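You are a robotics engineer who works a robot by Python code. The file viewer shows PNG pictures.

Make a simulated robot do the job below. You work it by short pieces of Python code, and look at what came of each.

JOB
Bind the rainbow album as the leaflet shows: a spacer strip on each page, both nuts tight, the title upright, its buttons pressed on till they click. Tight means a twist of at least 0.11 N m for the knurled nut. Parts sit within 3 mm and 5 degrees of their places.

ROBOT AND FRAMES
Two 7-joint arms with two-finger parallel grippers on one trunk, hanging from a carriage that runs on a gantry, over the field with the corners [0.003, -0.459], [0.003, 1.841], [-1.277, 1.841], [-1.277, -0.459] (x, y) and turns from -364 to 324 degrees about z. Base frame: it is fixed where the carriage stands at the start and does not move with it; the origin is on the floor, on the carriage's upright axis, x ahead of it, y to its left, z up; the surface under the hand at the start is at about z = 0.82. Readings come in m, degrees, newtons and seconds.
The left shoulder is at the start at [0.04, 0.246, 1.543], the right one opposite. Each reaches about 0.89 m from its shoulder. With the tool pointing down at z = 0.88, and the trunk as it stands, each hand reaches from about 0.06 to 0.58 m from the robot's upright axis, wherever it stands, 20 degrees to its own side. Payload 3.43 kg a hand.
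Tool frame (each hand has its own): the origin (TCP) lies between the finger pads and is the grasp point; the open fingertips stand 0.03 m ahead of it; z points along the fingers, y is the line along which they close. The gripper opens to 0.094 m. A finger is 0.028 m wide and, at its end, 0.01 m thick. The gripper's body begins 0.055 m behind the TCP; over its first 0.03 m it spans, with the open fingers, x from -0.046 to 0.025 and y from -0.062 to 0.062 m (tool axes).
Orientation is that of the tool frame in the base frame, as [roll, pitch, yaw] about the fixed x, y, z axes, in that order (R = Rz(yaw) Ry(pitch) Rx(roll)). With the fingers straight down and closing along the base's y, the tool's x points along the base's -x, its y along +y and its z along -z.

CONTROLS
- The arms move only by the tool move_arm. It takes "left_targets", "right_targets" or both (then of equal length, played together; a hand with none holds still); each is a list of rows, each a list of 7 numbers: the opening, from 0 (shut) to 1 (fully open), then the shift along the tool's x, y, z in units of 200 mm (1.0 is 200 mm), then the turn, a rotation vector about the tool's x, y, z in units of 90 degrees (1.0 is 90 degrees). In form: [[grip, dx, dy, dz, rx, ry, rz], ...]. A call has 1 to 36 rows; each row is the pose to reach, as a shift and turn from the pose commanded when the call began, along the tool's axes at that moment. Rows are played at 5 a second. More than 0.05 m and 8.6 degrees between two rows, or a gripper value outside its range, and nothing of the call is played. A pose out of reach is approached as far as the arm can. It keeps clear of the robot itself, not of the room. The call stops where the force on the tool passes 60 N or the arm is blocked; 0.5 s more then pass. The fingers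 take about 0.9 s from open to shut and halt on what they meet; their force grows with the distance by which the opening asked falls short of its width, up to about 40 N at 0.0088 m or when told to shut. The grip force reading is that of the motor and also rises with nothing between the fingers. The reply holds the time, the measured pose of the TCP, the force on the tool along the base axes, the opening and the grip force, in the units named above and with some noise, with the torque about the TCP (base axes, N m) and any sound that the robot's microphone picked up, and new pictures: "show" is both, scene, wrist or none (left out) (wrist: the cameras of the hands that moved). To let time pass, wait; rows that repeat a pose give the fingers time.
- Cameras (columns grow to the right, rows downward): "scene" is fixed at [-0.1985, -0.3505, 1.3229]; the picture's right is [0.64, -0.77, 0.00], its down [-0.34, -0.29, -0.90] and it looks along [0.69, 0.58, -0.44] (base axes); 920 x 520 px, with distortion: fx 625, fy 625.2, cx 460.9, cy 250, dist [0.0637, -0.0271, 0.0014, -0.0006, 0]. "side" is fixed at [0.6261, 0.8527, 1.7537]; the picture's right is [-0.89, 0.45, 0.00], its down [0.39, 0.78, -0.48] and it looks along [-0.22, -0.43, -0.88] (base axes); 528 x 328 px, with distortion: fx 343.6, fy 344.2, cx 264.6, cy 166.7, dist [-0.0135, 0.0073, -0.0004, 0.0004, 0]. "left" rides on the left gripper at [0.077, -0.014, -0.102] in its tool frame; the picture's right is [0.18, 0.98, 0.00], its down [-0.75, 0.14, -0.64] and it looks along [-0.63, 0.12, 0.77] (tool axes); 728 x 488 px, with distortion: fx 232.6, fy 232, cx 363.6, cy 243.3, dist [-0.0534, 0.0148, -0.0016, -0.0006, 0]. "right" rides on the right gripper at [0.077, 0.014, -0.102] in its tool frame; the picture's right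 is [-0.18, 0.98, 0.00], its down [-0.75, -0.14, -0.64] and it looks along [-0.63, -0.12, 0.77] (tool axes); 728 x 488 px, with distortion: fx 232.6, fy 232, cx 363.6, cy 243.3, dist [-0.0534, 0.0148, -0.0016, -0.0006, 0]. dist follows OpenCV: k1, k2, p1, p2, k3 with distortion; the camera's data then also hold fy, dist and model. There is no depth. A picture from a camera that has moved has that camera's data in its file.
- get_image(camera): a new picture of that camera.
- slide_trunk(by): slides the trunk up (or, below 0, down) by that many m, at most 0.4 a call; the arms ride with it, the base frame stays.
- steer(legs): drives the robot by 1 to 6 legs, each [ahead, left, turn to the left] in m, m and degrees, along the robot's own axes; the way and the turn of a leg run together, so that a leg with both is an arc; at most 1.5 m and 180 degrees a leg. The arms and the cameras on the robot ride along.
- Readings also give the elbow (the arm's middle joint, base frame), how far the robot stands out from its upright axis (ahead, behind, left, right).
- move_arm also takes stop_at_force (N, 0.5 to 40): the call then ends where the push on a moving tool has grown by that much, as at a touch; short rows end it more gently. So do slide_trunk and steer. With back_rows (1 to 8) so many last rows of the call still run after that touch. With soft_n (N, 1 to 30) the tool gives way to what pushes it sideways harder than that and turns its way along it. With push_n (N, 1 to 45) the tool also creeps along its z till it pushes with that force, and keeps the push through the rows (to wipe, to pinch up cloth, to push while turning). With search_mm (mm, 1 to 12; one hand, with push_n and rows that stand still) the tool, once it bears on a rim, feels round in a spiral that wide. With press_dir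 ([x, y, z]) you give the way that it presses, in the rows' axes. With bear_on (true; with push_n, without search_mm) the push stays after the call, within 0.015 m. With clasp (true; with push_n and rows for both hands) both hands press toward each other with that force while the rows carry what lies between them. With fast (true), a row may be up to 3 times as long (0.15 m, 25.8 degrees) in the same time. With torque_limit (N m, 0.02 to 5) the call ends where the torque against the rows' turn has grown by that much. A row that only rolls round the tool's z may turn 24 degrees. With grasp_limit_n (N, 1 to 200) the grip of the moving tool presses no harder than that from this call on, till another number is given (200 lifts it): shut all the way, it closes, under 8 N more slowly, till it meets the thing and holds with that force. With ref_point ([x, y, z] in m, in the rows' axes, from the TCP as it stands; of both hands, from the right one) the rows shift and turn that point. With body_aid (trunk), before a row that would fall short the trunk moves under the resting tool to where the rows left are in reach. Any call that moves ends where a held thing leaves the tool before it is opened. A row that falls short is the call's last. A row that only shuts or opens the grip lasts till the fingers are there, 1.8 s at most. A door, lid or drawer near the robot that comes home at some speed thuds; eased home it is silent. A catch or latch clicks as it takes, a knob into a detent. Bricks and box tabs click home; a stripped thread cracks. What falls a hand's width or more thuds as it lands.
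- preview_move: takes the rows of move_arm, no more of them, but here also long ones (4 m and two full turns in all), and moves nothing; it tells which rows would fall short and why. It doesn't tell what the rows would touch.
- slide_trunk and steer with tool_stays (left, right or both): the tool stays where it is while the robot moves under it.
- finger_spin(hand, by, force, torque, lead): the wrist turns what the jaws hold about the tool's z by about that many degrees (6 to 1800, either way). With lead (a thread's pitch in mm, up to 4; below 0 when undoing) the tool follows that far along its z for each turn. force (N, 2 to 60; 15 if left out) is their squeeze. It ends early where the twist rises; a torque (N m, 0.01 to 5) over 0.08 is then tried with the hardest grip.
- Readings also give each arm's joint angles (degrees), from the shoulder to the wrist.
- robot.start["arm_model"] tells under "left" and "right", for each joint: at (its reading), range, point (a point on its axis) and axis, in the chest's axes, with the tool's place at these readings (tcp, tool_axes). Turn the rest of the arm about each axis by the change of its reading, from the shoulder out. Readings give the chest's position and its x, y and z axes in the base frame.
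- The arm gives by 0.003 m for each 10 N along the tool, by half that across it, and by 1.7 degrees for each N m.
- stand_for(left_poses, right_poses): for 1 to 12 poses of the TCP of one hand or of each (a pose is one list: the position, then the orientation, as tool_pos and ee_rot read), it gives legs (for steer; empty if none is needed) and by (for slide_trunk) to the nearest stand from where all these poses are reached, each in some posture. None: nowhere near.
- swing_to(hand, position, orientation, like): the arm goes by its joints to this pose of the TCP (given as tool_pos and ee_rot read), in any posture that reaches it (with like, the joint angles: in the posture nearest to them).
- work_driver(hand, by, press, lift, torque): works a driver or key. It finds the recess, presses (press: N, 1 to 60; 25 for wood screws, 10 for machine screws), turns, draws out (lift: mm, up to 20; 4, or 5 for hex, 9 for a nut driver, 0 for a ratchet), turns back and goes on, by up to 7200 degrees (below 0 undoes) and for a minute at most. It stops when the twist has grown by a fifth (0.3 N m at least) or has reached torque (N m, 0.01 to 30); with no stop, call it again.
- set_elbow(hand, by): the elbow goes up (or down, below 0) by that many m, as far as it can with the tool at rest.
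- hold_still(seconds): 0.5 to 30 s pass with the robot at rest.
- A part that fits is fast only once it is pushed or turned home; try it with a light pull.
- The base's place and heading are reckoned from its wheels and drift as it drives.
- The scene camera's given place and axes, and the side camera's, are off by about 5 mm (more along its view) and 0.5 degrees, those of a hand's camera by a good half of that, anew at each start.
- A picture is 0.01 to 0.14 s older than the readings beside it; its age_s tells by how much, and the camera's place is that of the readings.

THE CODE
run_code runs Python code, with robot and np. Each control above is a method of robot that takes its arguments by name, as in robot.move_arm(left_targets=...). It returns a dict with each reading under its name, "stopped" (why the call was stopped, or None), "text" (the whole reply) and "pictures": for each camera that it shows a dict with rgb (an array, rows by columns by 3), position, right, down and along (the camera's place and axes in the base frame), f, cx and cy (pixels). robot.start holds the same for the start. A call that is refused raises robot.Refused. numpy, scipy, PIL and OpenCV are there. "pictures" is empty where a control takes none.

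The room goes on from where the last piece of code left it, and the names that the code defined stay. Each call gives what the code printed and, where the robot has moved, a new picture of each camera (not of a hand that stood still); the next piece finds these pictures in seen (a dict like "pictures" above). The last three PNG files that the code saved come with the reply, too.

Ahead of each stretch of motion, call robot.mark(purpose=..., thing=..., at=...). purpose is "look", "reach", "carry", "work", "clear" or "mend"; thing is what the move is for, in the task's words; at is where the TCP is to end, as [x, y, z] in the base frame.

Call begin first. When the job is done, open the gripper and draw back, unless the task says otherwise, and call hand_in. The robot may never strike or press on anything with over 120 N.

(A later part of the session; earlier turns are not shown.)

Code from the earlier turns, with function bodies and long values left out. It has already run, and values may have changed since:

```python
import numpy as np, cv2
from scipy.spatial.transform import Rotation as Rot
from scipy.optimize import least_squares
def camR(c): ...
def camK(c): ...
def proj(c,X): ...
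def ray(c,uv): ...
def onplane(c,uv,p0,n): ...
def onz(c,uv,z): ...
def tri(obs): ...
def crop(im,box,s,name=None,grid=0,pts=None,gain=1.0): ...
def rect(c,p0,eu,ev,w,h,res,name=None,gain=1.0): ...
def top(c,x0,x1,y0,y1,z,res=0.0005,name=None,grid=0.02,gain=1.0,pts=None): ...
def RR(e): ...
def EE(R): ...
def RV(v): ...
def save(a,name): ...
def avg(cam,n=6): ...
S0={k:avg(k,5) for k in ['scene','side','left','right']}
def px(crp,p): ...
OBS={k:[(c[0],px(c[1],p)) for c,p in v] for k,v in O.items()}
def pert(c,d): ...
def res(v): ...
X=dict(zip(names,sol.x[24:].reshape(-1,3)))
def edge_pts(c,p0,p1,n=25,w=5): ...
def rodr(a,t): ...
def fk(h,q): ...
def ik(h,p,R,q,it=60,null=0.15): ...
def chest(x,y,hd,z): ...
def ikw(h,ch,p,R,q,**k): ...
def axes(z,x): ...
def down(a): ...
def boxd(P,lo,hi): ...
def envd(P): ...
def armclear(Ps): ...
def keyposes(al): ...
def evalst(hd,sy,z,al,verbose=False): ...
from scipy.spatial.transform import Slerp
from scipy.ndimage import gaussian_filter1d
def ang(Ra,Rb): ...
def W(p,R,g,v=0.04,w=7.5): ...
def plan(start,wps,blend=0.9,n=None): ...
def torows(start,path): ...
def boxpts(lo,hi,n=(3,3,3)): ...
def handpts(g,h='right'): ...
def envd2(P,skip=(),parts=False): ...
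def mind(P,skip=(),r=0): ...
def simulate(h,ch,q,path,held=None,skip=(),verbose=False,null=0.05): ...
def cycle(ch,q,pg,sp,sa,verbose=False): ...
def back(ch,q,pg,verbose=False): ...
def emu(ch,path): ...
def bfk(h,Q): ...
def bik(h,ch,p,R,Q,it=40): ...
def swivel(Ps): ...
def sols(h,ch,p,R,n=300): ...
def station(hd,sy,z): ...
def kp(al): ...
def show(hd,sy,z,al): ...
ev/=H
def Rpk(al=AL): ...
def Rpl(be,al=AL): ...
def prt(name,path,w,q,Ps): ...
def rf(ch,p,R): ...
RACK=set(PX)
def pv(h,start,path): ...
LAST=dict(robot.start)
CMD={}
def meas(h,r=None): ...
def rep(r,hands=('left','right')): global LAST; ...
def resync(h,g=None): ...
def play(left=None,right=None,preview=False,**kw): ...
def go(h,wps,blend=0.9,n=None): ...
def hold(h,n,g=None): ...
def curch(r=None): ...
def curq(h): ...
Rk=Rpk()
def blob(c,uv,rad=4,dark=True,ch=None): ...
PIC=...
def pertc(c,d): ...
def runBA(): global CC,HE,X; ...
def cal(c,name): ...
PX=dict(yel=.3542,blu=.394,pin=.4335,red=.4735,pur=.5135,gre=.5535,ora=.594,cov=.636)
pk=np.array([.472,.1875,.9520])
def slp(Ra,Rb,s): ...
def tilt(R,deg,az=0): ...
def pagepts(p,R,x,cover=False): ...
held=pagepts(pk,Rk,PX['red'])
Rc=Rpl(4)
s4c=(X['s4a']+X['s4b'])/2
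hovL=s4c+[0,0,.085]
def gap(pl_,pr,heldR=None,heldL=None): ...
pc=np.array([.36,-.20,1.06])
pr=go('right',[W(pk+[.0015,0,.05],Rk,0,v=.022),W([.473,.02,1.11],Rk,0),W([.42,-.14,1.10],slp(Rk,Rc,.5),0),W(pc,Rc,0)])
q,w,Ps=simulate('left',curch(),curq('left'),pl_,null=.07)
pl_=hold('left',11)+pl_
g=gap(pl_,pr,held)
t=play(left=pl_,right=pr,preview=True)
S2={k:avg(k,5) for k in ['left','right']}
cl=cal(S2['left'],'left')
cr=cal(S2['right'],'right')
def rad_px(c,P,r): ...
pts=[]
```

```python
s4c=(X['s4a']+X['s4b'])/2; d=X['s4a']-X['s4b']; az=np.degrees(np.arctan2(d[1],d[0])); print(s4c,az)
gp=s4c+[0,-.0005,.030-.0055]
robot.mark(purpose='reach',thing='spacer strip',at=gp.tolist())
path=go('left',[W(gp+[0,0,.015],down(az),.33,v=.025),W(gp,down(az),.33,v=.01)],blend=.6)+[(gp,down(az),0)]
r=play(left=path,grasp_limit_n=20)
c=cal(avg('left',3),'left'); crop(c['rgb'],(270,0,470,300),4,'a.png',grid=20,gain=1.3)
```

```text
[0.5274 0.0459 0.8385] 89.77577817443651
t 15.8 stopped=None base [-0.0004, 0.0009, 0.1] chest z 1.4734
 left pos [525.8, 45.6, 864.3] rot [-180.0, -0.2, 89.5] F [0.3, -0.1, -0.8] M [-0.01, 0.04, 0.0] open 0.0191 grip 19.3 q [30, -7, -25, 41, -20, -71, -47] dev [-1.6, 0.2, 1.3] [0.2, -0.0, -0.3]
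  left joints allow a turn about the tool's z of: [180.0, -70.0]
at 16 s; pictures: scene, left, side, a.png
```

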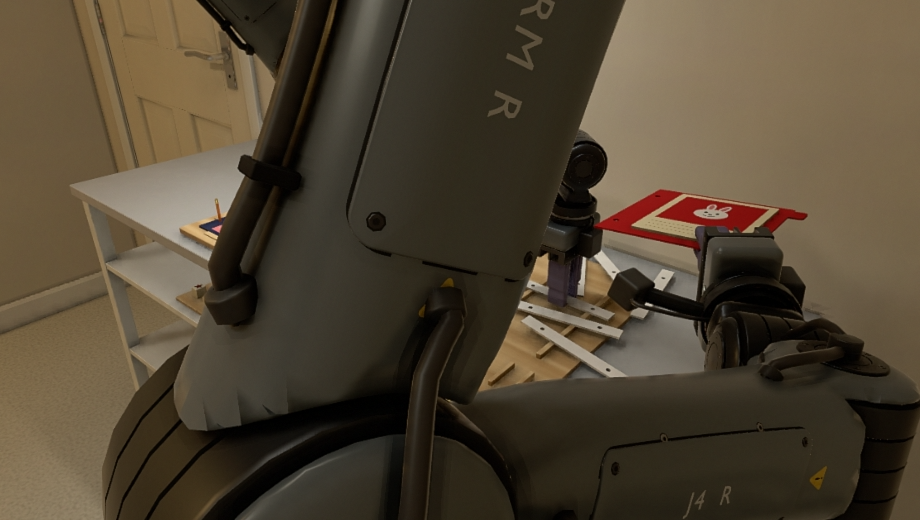

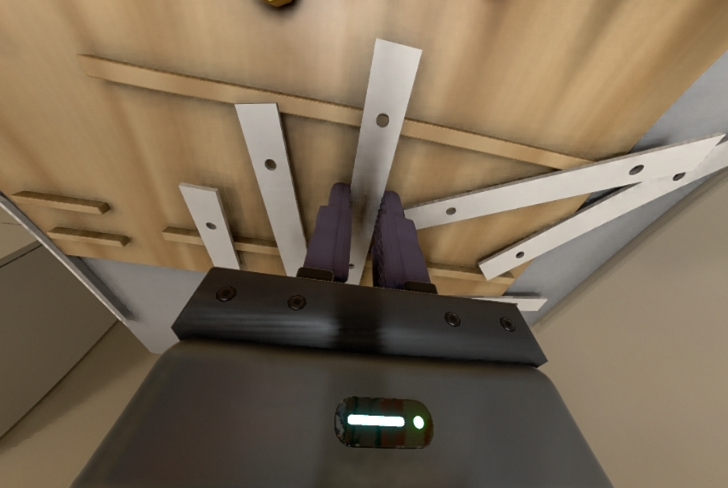

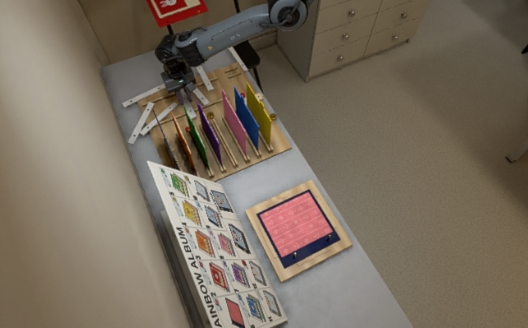

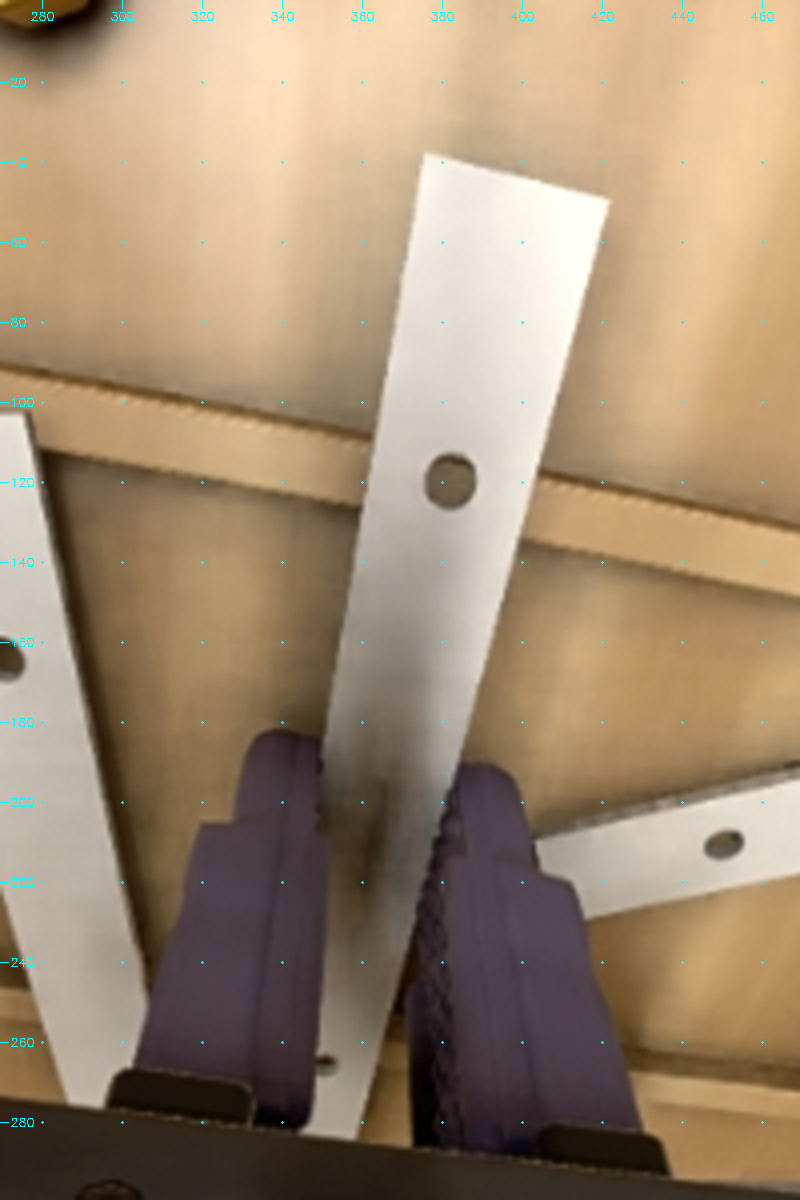

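```python
heldS=boxpts([-.082,-.01,.024],[.082,.01,.029],(9,2,2))
p0=CMD['left']['p']; pcl=np.array([.404,.165,1.05]); Rcl=tilt(down(180),6)
path=go('left',[W(p0+[0,0,.05],CMD['left']['R'],0,v=.025),W([.49,.07,1.03],tilt(down(125),4),0),W(pcl,Rcl,0)])
q,w,Ps=simulate('left',curch(),curq('left'),path,heldS,skip=('tray','table'),null=.07); prt('L',path,w,q,Ps)
g=gap(path,hold('right',1),held,heldS); print(g)
t=play(left=path,preview=True); print(t)
def drive(y,hd=0,x=0.0,split=False,**kw):
    x0,y0,h0=LAST['robot x, y, heading']; ch0=curch()
    d=RV([0,0,-h0])@np.array([x-x0,y-y0,0]); th=np.radians(hd-h0)
    if split: legs=[[d[0],d[1],0],[0,0,hd-h0]]
    else:
        v=d[:2] if abs(th)<1e-6 else np.linalg.solve(np.array([[np.sin(th),-(1-np.cos(th))],[1-np.cos(th),np.sin(th)]])/th,d[:2])
        legs=[[v[0],v[1],hd-h0]]
    legs=[[float(a) for a in l] for l in legs]
    r=robot.steer(legs=legs,**kw); x1,y1,h1=r['robot x, y, heading']; Rz=RV([0,0,h1-h0])
    for h in CMD:
        CMD[h]['p']=np.array([x1,y1,0])+Rz@(CMD[h]['p']-[x0,y0,0]); CMD[h]['R']=Rz@CMD[h]['R']
    rep(r); return r
if 'every row' in t and min(g)>25 and w['held'][0]>12:
    robot.mark(purpose='carry',thing='red page and spacer strip to the album',at=[.405,.745,1.05])
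    r=play(left=path)
    if r['stopped'] is None and r['left_opening']>.015: r=drive(.58)
```

```text
L        17 err 0@0 lim 9@13 arm 78pin@0 body 28pur@0 fin 29blu@15 held 20yel@12 [-2, 6, -19, 116, 11, -106, 9] [0.05 0.27 1.13]
[71, 70, 70, 77, 80, 84, 89, 89, 101, 117, 132, 144, 157, 172, 184, 191, 193]
every row is in reach
t 20.7 stopped=None base [-0.0004, 0.0009, 0.1] chest z 1.4728
 left pos [403.3, 164.3, 1051.5] rot [179.9, 6.1, 179.8] F [0.9, 1.0, -0.3] M [0.01, -0.02, -0.02] open 0.0191 grip 18.8 q [73, 39, -98, 111, -75, -25, 160] dev [-0.7, -0.7, 1.5] [0.1, -0.1, -0.2]
  left joints allow a turn about the tool's z of: [340.0, -10.0]
t 23.9 stopped=None base [0.0006, 0.5749, -0.3] chest z 1.4726
 left pos [405.0, 739.4, 1050.7] rot [179.9, 6.1, 179.4] F [0.0, 0.3, 0.1] M [-0.03, 0.0, 0.0] open 0.0191 grip 19.6 q [73, 39, -98, 111, -75, -25, 160] dev [-1.1, 3.2, 0.7] [0.1, -0.1, -0.2]
 right pos [358.7, 375.2, 1061.6] rot [92.0, 3.7, 119.7] F [-0.6, -0.4, -1.1] M [-0.02, 0.01, -0.05] open 0.0053 grip 40.1 q [-33, -4, 20, 111, -50, 12, 82] dev [-0.9, 3.7, 1.6] [-0.2, -0.1, 0.0]
at 24 s; pictures: scene, right, left, side
```

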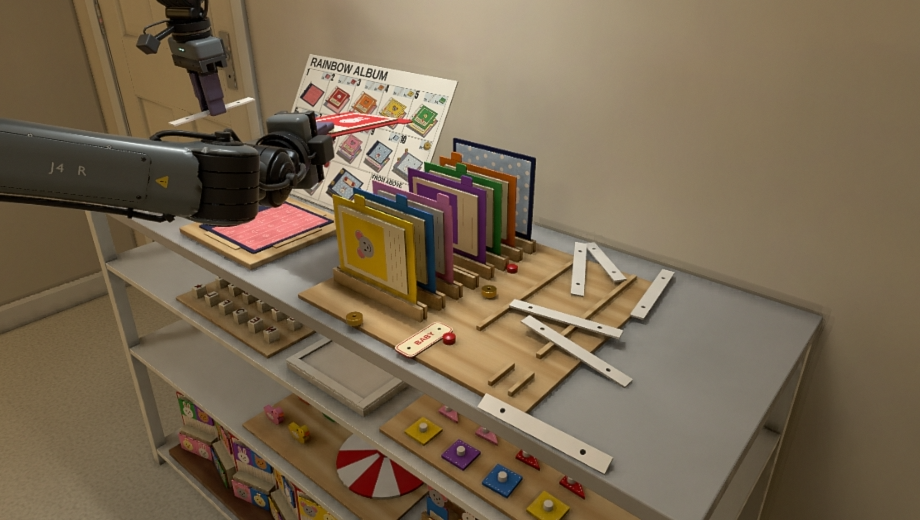

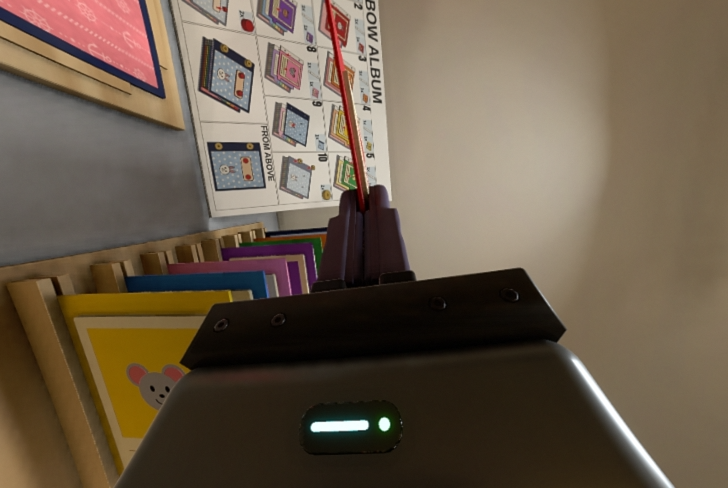

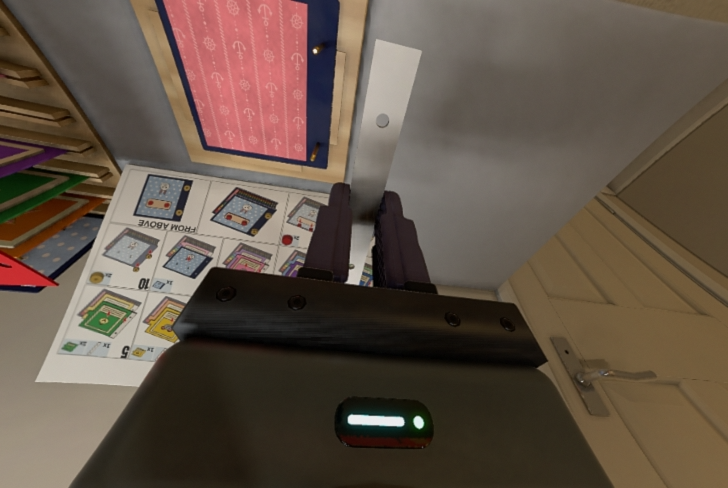

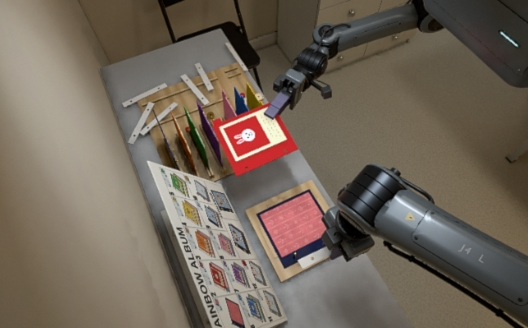

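```python
print(LAST['chest position'],LAST['robot x, y, heading'],LAST['left_elbow'],LAST['right_elbow'])
S3={k:avg(k,5) for k in ['left','right']}
cl=cal(S3['left'],'left'); cr=cal(S3['right'],'right')
K=['postA_base','postA_tip','postB_base','postB_tip','pink_fr','pink_fl','pink_nr','pink_nl']
crop(cl['rgb'],(170,10,370,200),7,'a.png',grid=10,gain=1.4,pts=proj(cl,[X[k] for k in K]))
rect(cl,[.690,.815,1.086],[0,-1,0],ev,.43,.30,.0003,'b.png',gain=1.3)
rect(cr,[.690,.815,1.086],[0,-1,0],ev,.43,.30,.0003,'c.png',gain=1.3)
```

```text
[-0.0008, 0.577, 1.4726] [0.0006, 0.5749, -0.3] [0.3149, 1.0097, 1.3853] [-0.1216, 0.3426, 1.1724]
at 24 s; pictures: a.png, b.png, c.png
```

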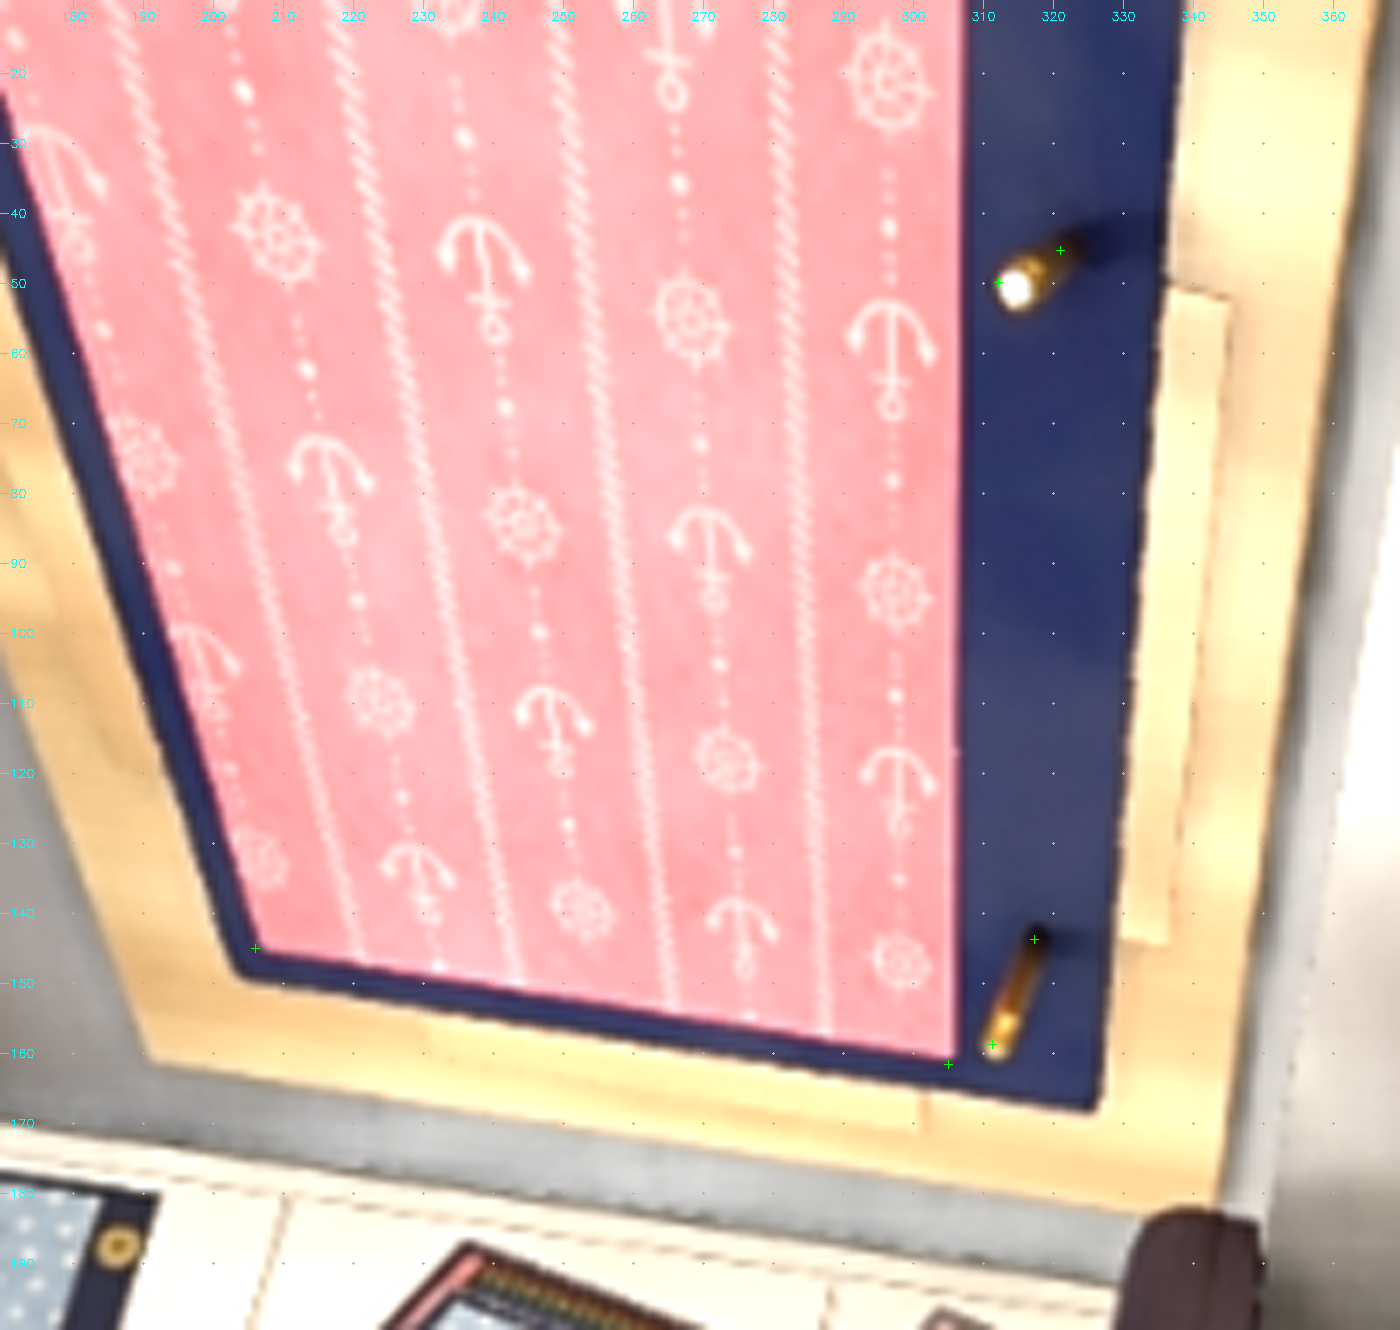

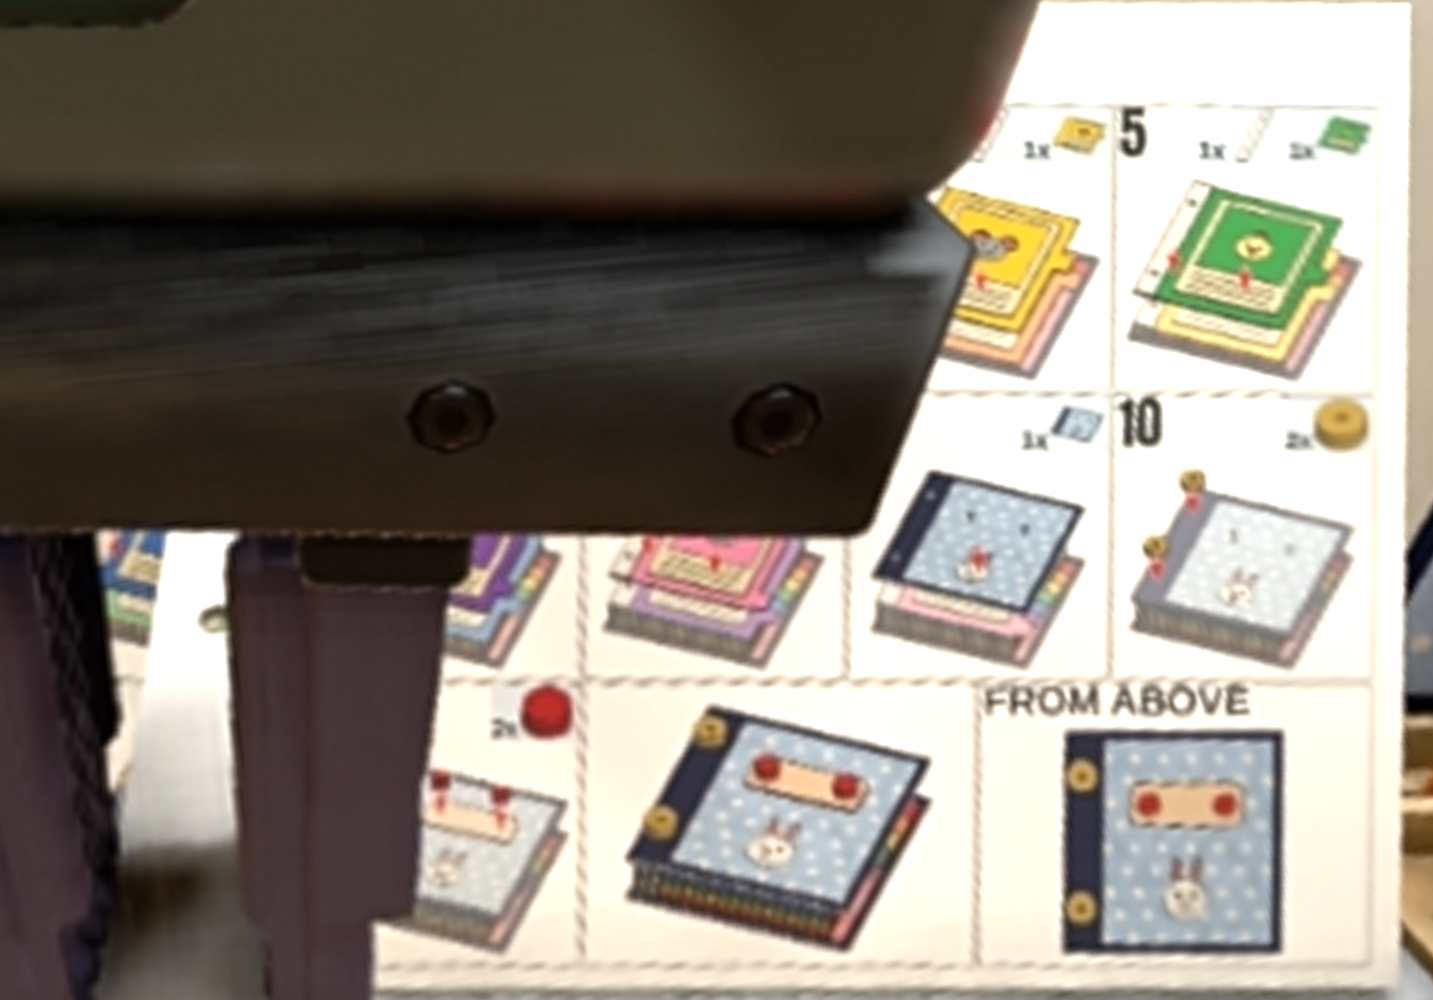

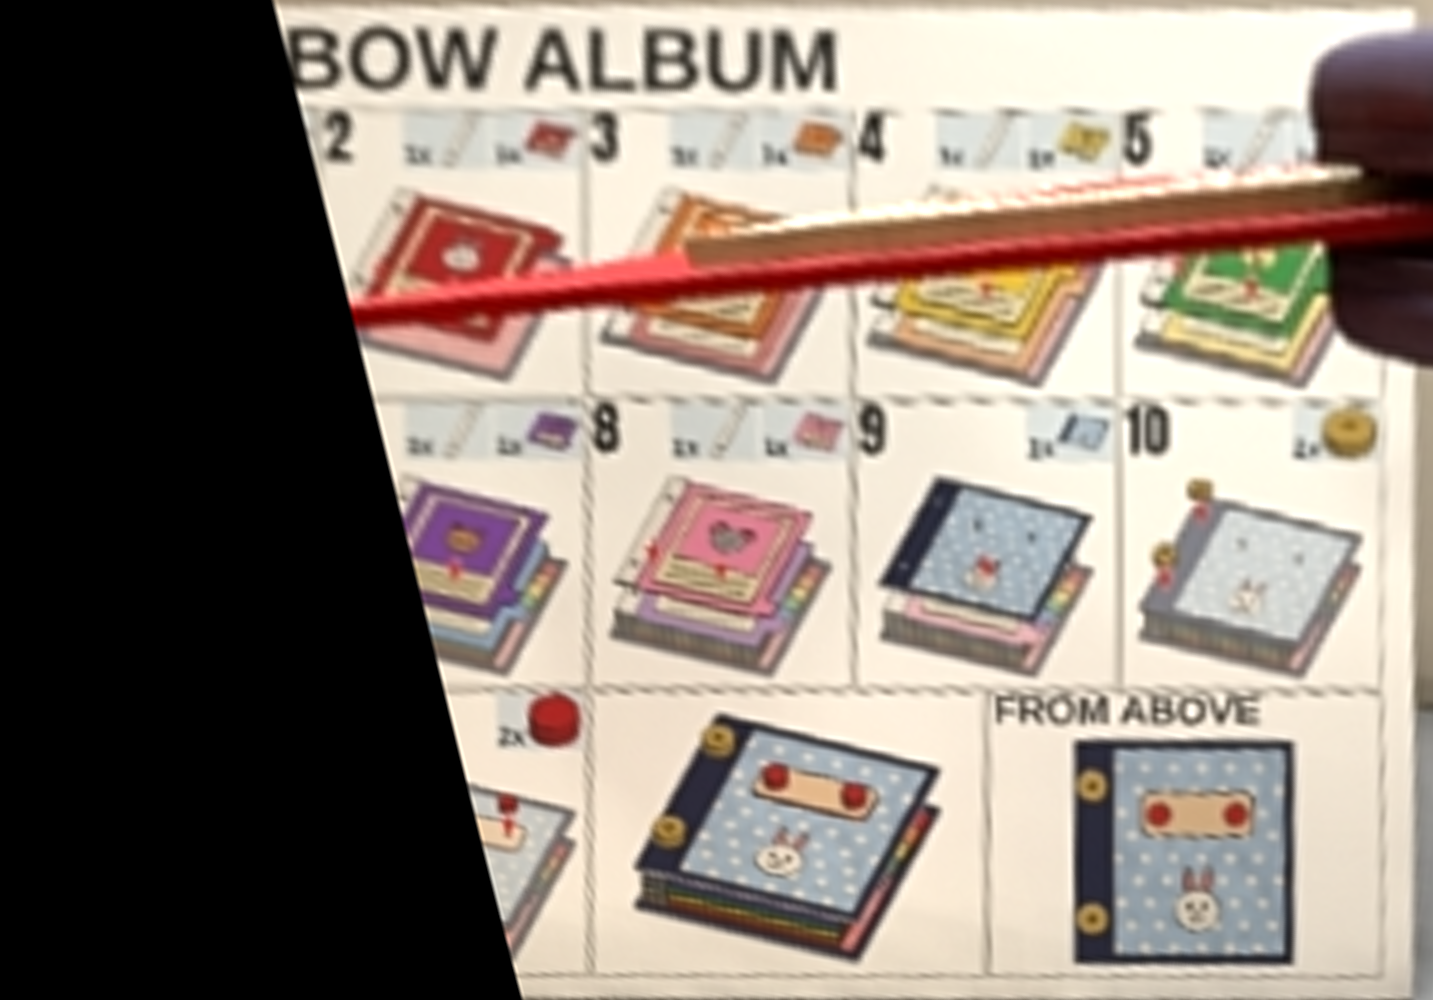

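```python
def resync2(h,n=4):
    ps=[robot.get_image(camera=h)['pictures'][h] for i in range(n)]
    p,R=toolpose(h,{k:np.mean([q[k] for q in ps],0) for k in ['position','right','down','along']}); CMD[h]=W(p,R,CMD[h]['g'])
NOM={'right':(np.array([.077,.014,-.102]),np.array([[-.1837,.983,0],[-.7541,-.141,-.6415],[-.6305,-.1178,.7671]])),'left':(np.array([.077,-.014,-.102]),np.array([[.1837,.983,0],[-.7541,.141,-.6415],[-.6305,.1178,.7671]]))}
def toolpose(h,c):
    R=Rot.from_matrix(camR(c).T@NOM[h][1]).as_matrix(); return c['position']-R@NOM[h][0],R
for h in ['left','right']:
    print(h,meas(h)[0],toolpose(h,S3[h])[0],EE(toolpose(h,S3[h])[1]),toolpose(h,S0[h])[0],robot.start[h+'_tool_pos'])
    CMD[h]['p']=meas(h)[0]-[-.0007,0,.001]
# holes of the page in the right tool's frame, from the rack's geometry
HP=(np.array([[.4735,.2134,.8375],[.4735,.3174,.8375]])-[.4727,.1869,.9532])@Rk
POST=np.array([[.3530,.6830,.8835],[.4570,.6830,.8835]])
def tcp_for(local,R,target): return np.mean(target,0)-R@np.mean(local,0)
Rh=Rpl(7); ph=tcp_for(HP,Rh,POST+[0,-.028,.014]); print(HP,ph,HP@Rh.T+ph)
pr=go('right',[W(ph+[.005,-.05,.075],Rpl(6),0),W(ph,Rh,0,v=.03)])
q,w,Ps=simulate('right',curch(),curq('right'),pr,held,null=.07); prt('R',pr,w,q,Ps)
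hovA=np.array([.410,.744,.95])
pl_=go('left',[W(hovA,down(180),0,v=.02)])
print(gap(pl_,pr,held,heldS))
print(play(left=pl_,right=pr,preview=True))
pf=tcp_for(HP,Rpl(12),POST+[0,0,-.034]); print(pf)
print(play(left=pl_+[(np.array([.405,.683,.93]),down(180),0),(np.array([.405,.683,.875]),down(180),0)],right=pr+[(pf,Rpl(12),0),(pf-.08*Rpl(12)[:,2],Rpl(12),0)],preview=True))
```

```text
left [0.405  0.7394 1.0507] [0.4053 0.7393 1.051 ] [179.8791   6.1025 179.4681] [0.338  0.4529 1.0745] [0.3374, 0.4544, 1.0743]
right [0.3587 0.3752 1.0616] [0.3593 0.3758 1.0601] [ 92.0195   3.6996 119.7068] [0.3899 0.0331 1.0722] [0.3898, 0.0332, 1.073]
[[ 0.0869 -0.0008  0.0808]
 [ 0.0349 -0.0008  0.1709]] [0.3265 0.5403 0.9124] [[0.353  0.655  0.8975]
 [0.457  0.655  0.8975]]
R        9 err 0@0 lim 18@3 arm 94table@8 body 32yel@0 fin 49yel@0 held 52pur@1 [-27, -3, -9, 79, -26, 28, 62] [-0.09  0.35  1.16]
[176, 154, 128, 107, 95, 88, 78, 72, 71]
every row is in reach
[0.3265 0.57   0.8743]
every row is in reach
at 24 s; pictures: scene, side
```

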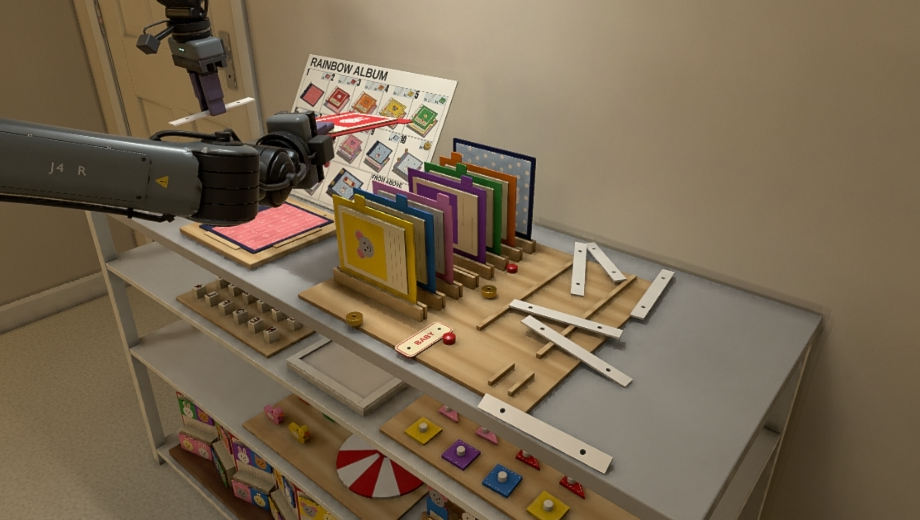

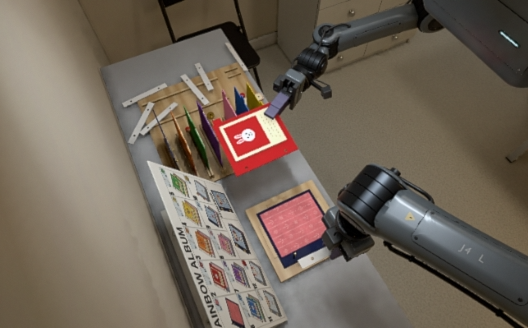

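```python
robot.mark(purpose='carry',thing='red page onto the posts',at=pf.tolist())
r=play(left=pl_,right=pr)
S4={k:avg(k,8) for k in ['left','right']}
cl=cal(S4['left'],'left'); cr=cal(S4['right'],'right')
pR,RR_=toolpose('right',S4['right']); Hw=HP@RR_.T+pR
crop(cl['rgb'],(220,50,380,240),7,'a.png',grid=10,gain=1.2,pts=proj(cl,np.vstack([Hw,POST])))
crop(cr['rgb'],(240,0,420,240),5,'b.png',grid=20,gain=1.4,pts=proj(cr,np.vstack([Hw,POST])))
```

```text
t 26.0 stopped=None base [0.0006, 0.5744, -0.3] chest z 1.4731
 left pos [408.4, 741.9, 952.0] rot [179.8, 0.4, 179.8] F [0.3, 0.6, -1.1] M [-0.01, 0.02, -0.02] open 0.0191 grip 19.4 q [64, 34, -100, 93, -65, -24, 146] dev [-1.6, -2.1, 2.0] [0.2, -0.4, -0.2]
 right pos [326.5, 537.4, 911.9] rot [93.5, 6.1, 120.1] F [-0.1, -0.1, -0.1] M [-0.06, 0.0, -0.04] open 0.0053 grip 40.5 q [-27, -9, 0, 77, -38, 25, 54] dev [0.0, -2.9, -0.5] [-0.0, -0.0, -0.1]
  left joints allow a turn about the tool's z of: [340.0, -30.0]
  right joints allow a turn about the tool's z of: [10.0, -300.0]
at 26 s; pictures: scene, right, left, side, a.png, b.png
```

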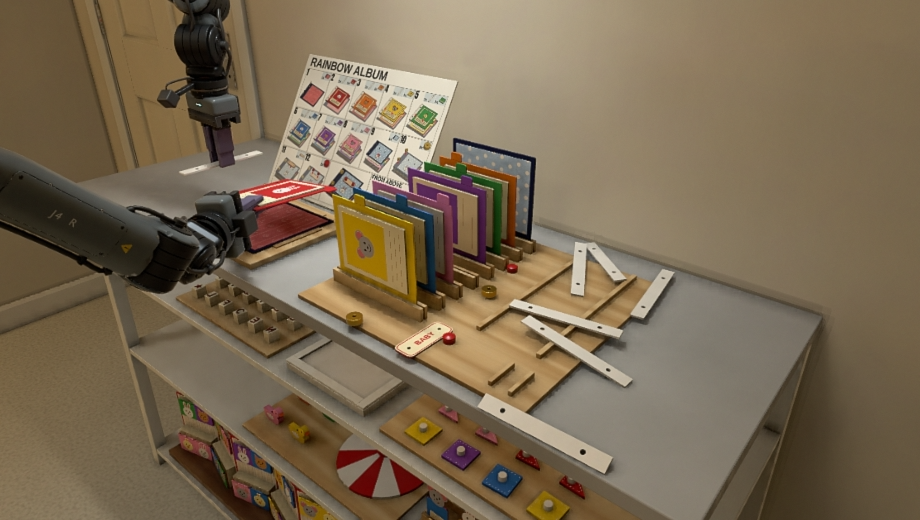

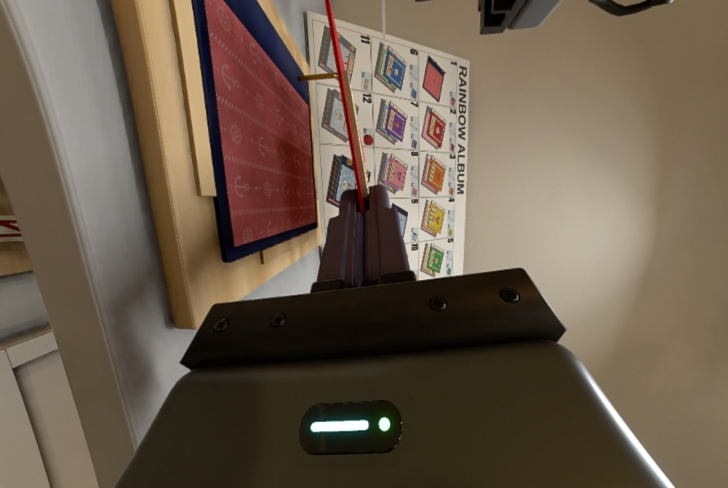

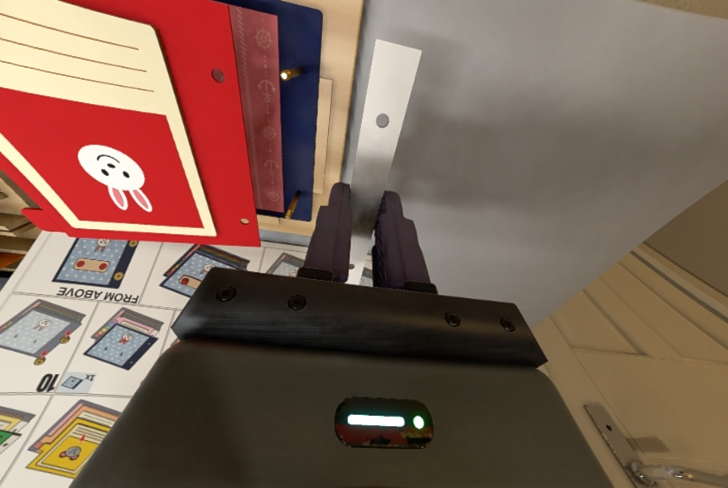

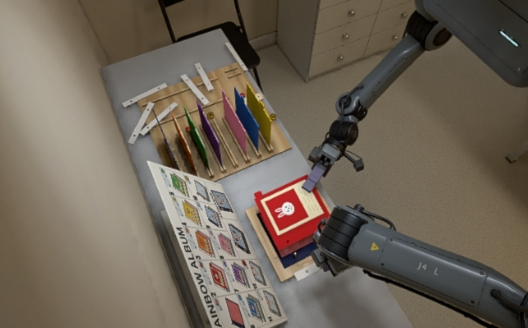

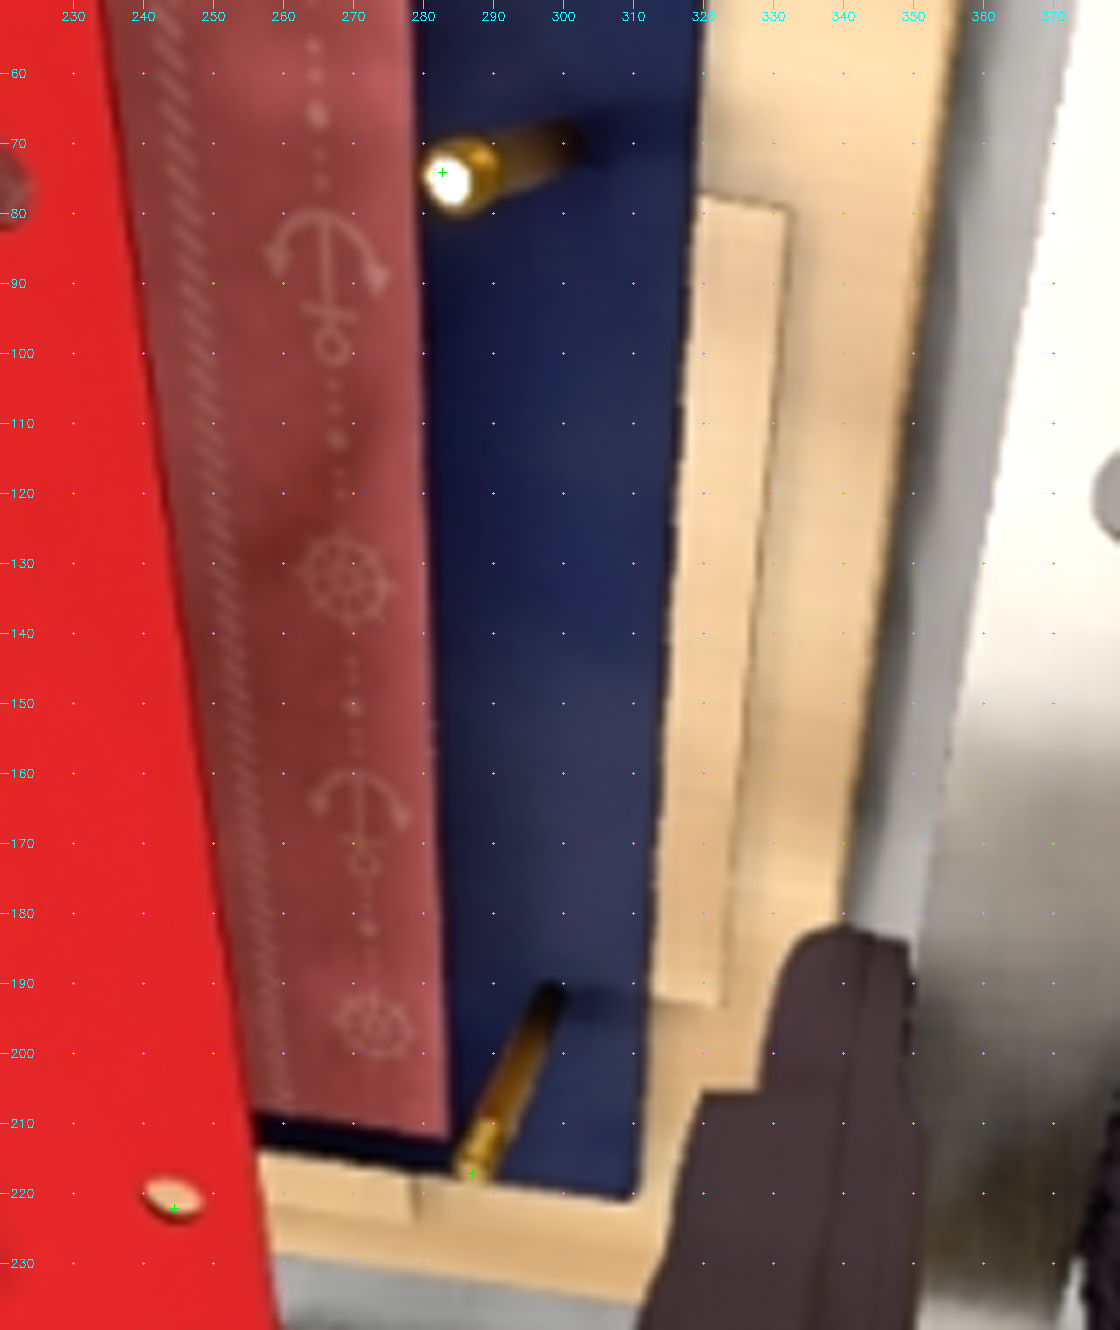

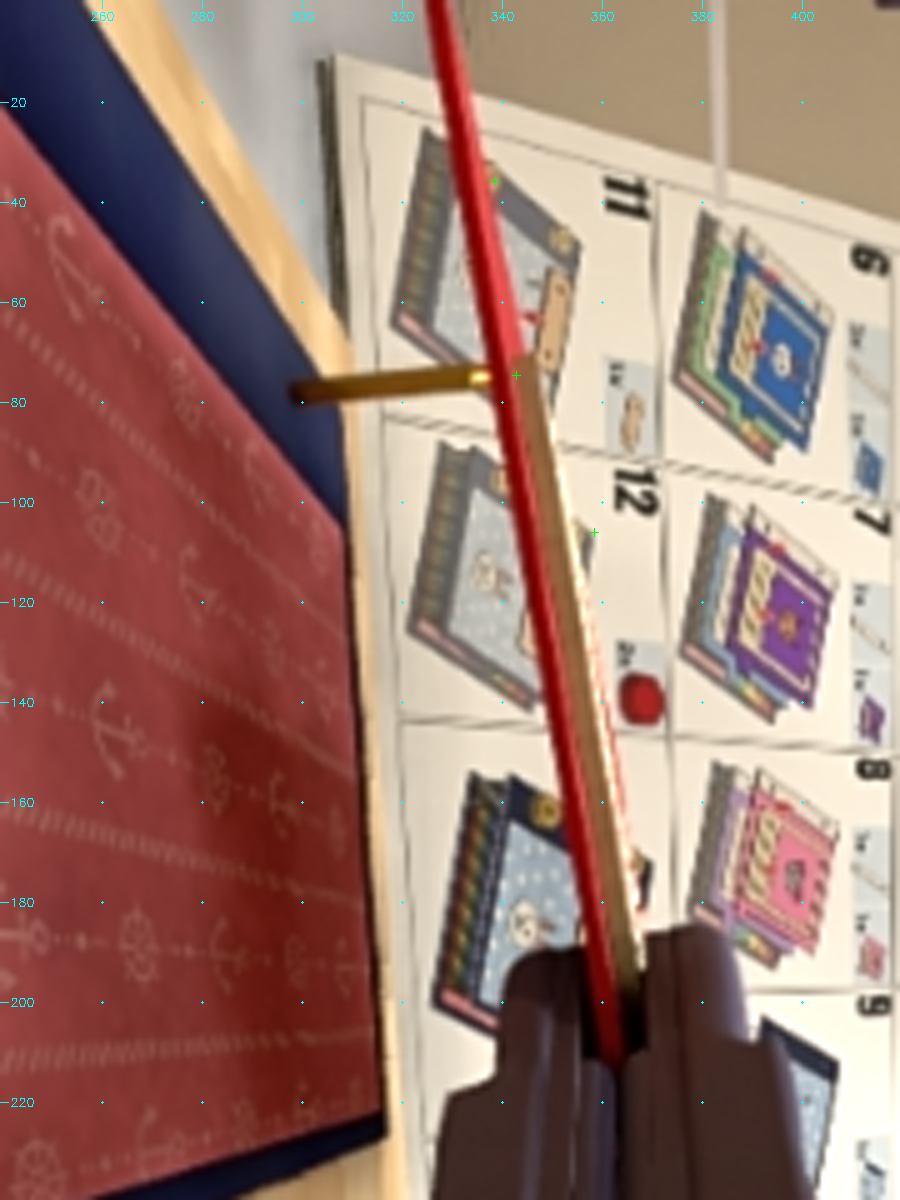

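```python
fit=r'''
def seg(a,b,n):
    a=np.array(a,float);b=np.array(b,float); s=np.linspace(0,1,n)[:,None]; return a+(b-a)*s,np.tile((b-a)/np.linalg.norm(b-a),(n,1))
def circ(c,r,n=16,a0=0,a1=360):
    t=np.radians(np.linspace(a0,a1,n,endpoint=(a1-a0<360))); return np.array(c)+r*np.c_[np.cos(t),np.sin(t),0*t],np.c_[-np.sin(t),np.cos(t),0*t]
def cat(L): return np.vstack([l[0] for l in L]),np.vstack([l[1] for l in L])
def findedge(c,P,T,w,thr=6,mask=None):
    u=proj(c,P); t=proj(c,P+T*1e-4)-u; t/=np.linalg.norm(t,axis=1,keepdims=True); n=np.c_[-t[:,1],t[:,0]]
    d=np.arange(-w-1.5,w+1.51,0.125); im=c['rgb'].astype(np.float32); prof=0
    for o in (-.7,0,.7):
        q=(u[:,None]+t[:,None]*o+d[None,:,None]*n[:,None]).astype(np.float32); prof=prof+cv2.remap(im,q[...,0],q[...,1],cv2.INTER_CUBIC)/3
    g=np.linalg.norm(gaussian_filter1d(prof,4,axis=1,order=1),axis=2)*8; g=g*(np.abs(d)<=w)
    i=g.argmax(1); s=g.max(1); H,Wd=im.shape[:2]
    ok=(s>thr)&(np.abs(d[i])<w-.1)&(u[:,0]>3)&(u[:,1]>3)&(u[:,0]<Wd-4)&(u[:,1]<H-4)
    if mask is not None: ok&=mask(u)
    return u+n*d[i][:,None],n,ok
def fitmodel(model,v0,sg,ws=(4,2.5,1.5),pts=None,verbose=True,thr=6):
    """model(v) -> list of (camera,P,T,mask); pts(v) -> list of (camera,P,uv,sigma)"""
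    v=np.array(v0,float); v0=v.copy(); sg=np.array(sg,float)
    for w in ws:
        E=[findedge(c,P,T,w,thr,mask=m) for c,P,T,m in model(v)]
        def res(z):
            vv=v0+z*sg; r=[z]
            for (c,P,T,m),(e,n,ok) in zip(model(vv),E): r.append((((proj(c,P)-e)*n).sum(1))[ok]/0.25)
            if pts:
                for c,P,uv,s in pts(vv): r.append(((proj(c,P)-uv)/s).ravel())
            return np.concatenate(r)
        sol=least_squares(res,(v-v0)/sg,loss='cauchy',f_scale=1.5); v=v0+sol.x*sg
    r=res(sol.x)[len(v):]; cov=np.linalg.inv(sol.jac.T@sol.jac)
    if verbose: print(' edges',[int(e[2].sum()) for e in E],'median px %.2f'%(np.median(np.abs(r))*.25),'sd',np.round(np.sqrt(np.diag(cov))*sg*1000,2))
    return v,E
def drawfit(c,P,e,box,s,name=None,gain=1.2):
    im=crop(c['rgb'],box,s,gain=gain); x0,y0=max(int(box[0]),0),max(int(box[1]),0); f=lambda p:(int(round((p[0]-x0+.5)*s-.5)),int(round((p[1]-y0+.5)*s-.5)))
    for p in proj(c,P): cv2.circle(im,f(p),1,(0,255,0),-1)
    if e is not None:
        for p in e[0][e[2]]: cv2.circle(im,f(p),1,(0,255,255),-1)
    if name: save(im,name)
    return im
def place(v,Pl,R0=np.eye(3)):
    R=Rot.from_rotvec(v[3:6]).as_matrix()@R0; return Pl[0]@R.T+v[:3],Pl[1]@R.T
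LMASK=np.ones((488,728),np.uint8)
cv2.fillPoly(LMASK,[np.array([[326,178],[354,178],[353,280],[369,282],[370,250],[380,186],[404,188],[422,218],[440,282],[520,298],[556,365],[728,488],[0,488],[165,330],[206,262],[293,268],[314,202]])],0)
def lmask(u):
    return LMASK[np.clip(u[:,1].round().astype(int),0,487),np.clip(u[:,0].round().astype(int),0,727)]>0
'''
open('fit.py','w').write(fit); exec(fit)
# page frame: origin between the holes on the top face, x to the page's head, y to the spine, z up
Hm=Hw.mean(0); R0=RR_@Rpl(0).T
top(cl,.30,.51,.50,.72,Hm[2]+.005,0.0002,'a.png')
# album: posts and cover
def postpts(c,x,y,z0,z1,r,n=8):
    d=np.array([x,y,0])-c['position']*[1,1,0]; s=np.array([-d[1],d[0],0])/np.linalg.norm(d)
    return cat([seg(np.array([x,y,z0])+sg*r*s,np.array([x,y,z1])+sg*r*s,n) for sg in (1,-1)])
a=crop(cl['rgb'],(272,60,312,90),20,grid=5,gain=1.0); b=crop(cl['rgb'],(272,185,312,225),20,grid=5,gain=1.5)
a2=crop(cl['rgb'],(200,60,240,90),20,grid=5); b2=crop(cl['rgb'],(225,205,265,245),20,grid=5)
save(np.vstack([np.hstack([a2,a]),np.hstack([b2,b])]),'b.png')
crop(cr['rgb'],(290,60,360,90),20,'c.png',grid=5,gain=1.4)
```

```text
at 26 s; pictures: a.png, b.png, c.png
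```

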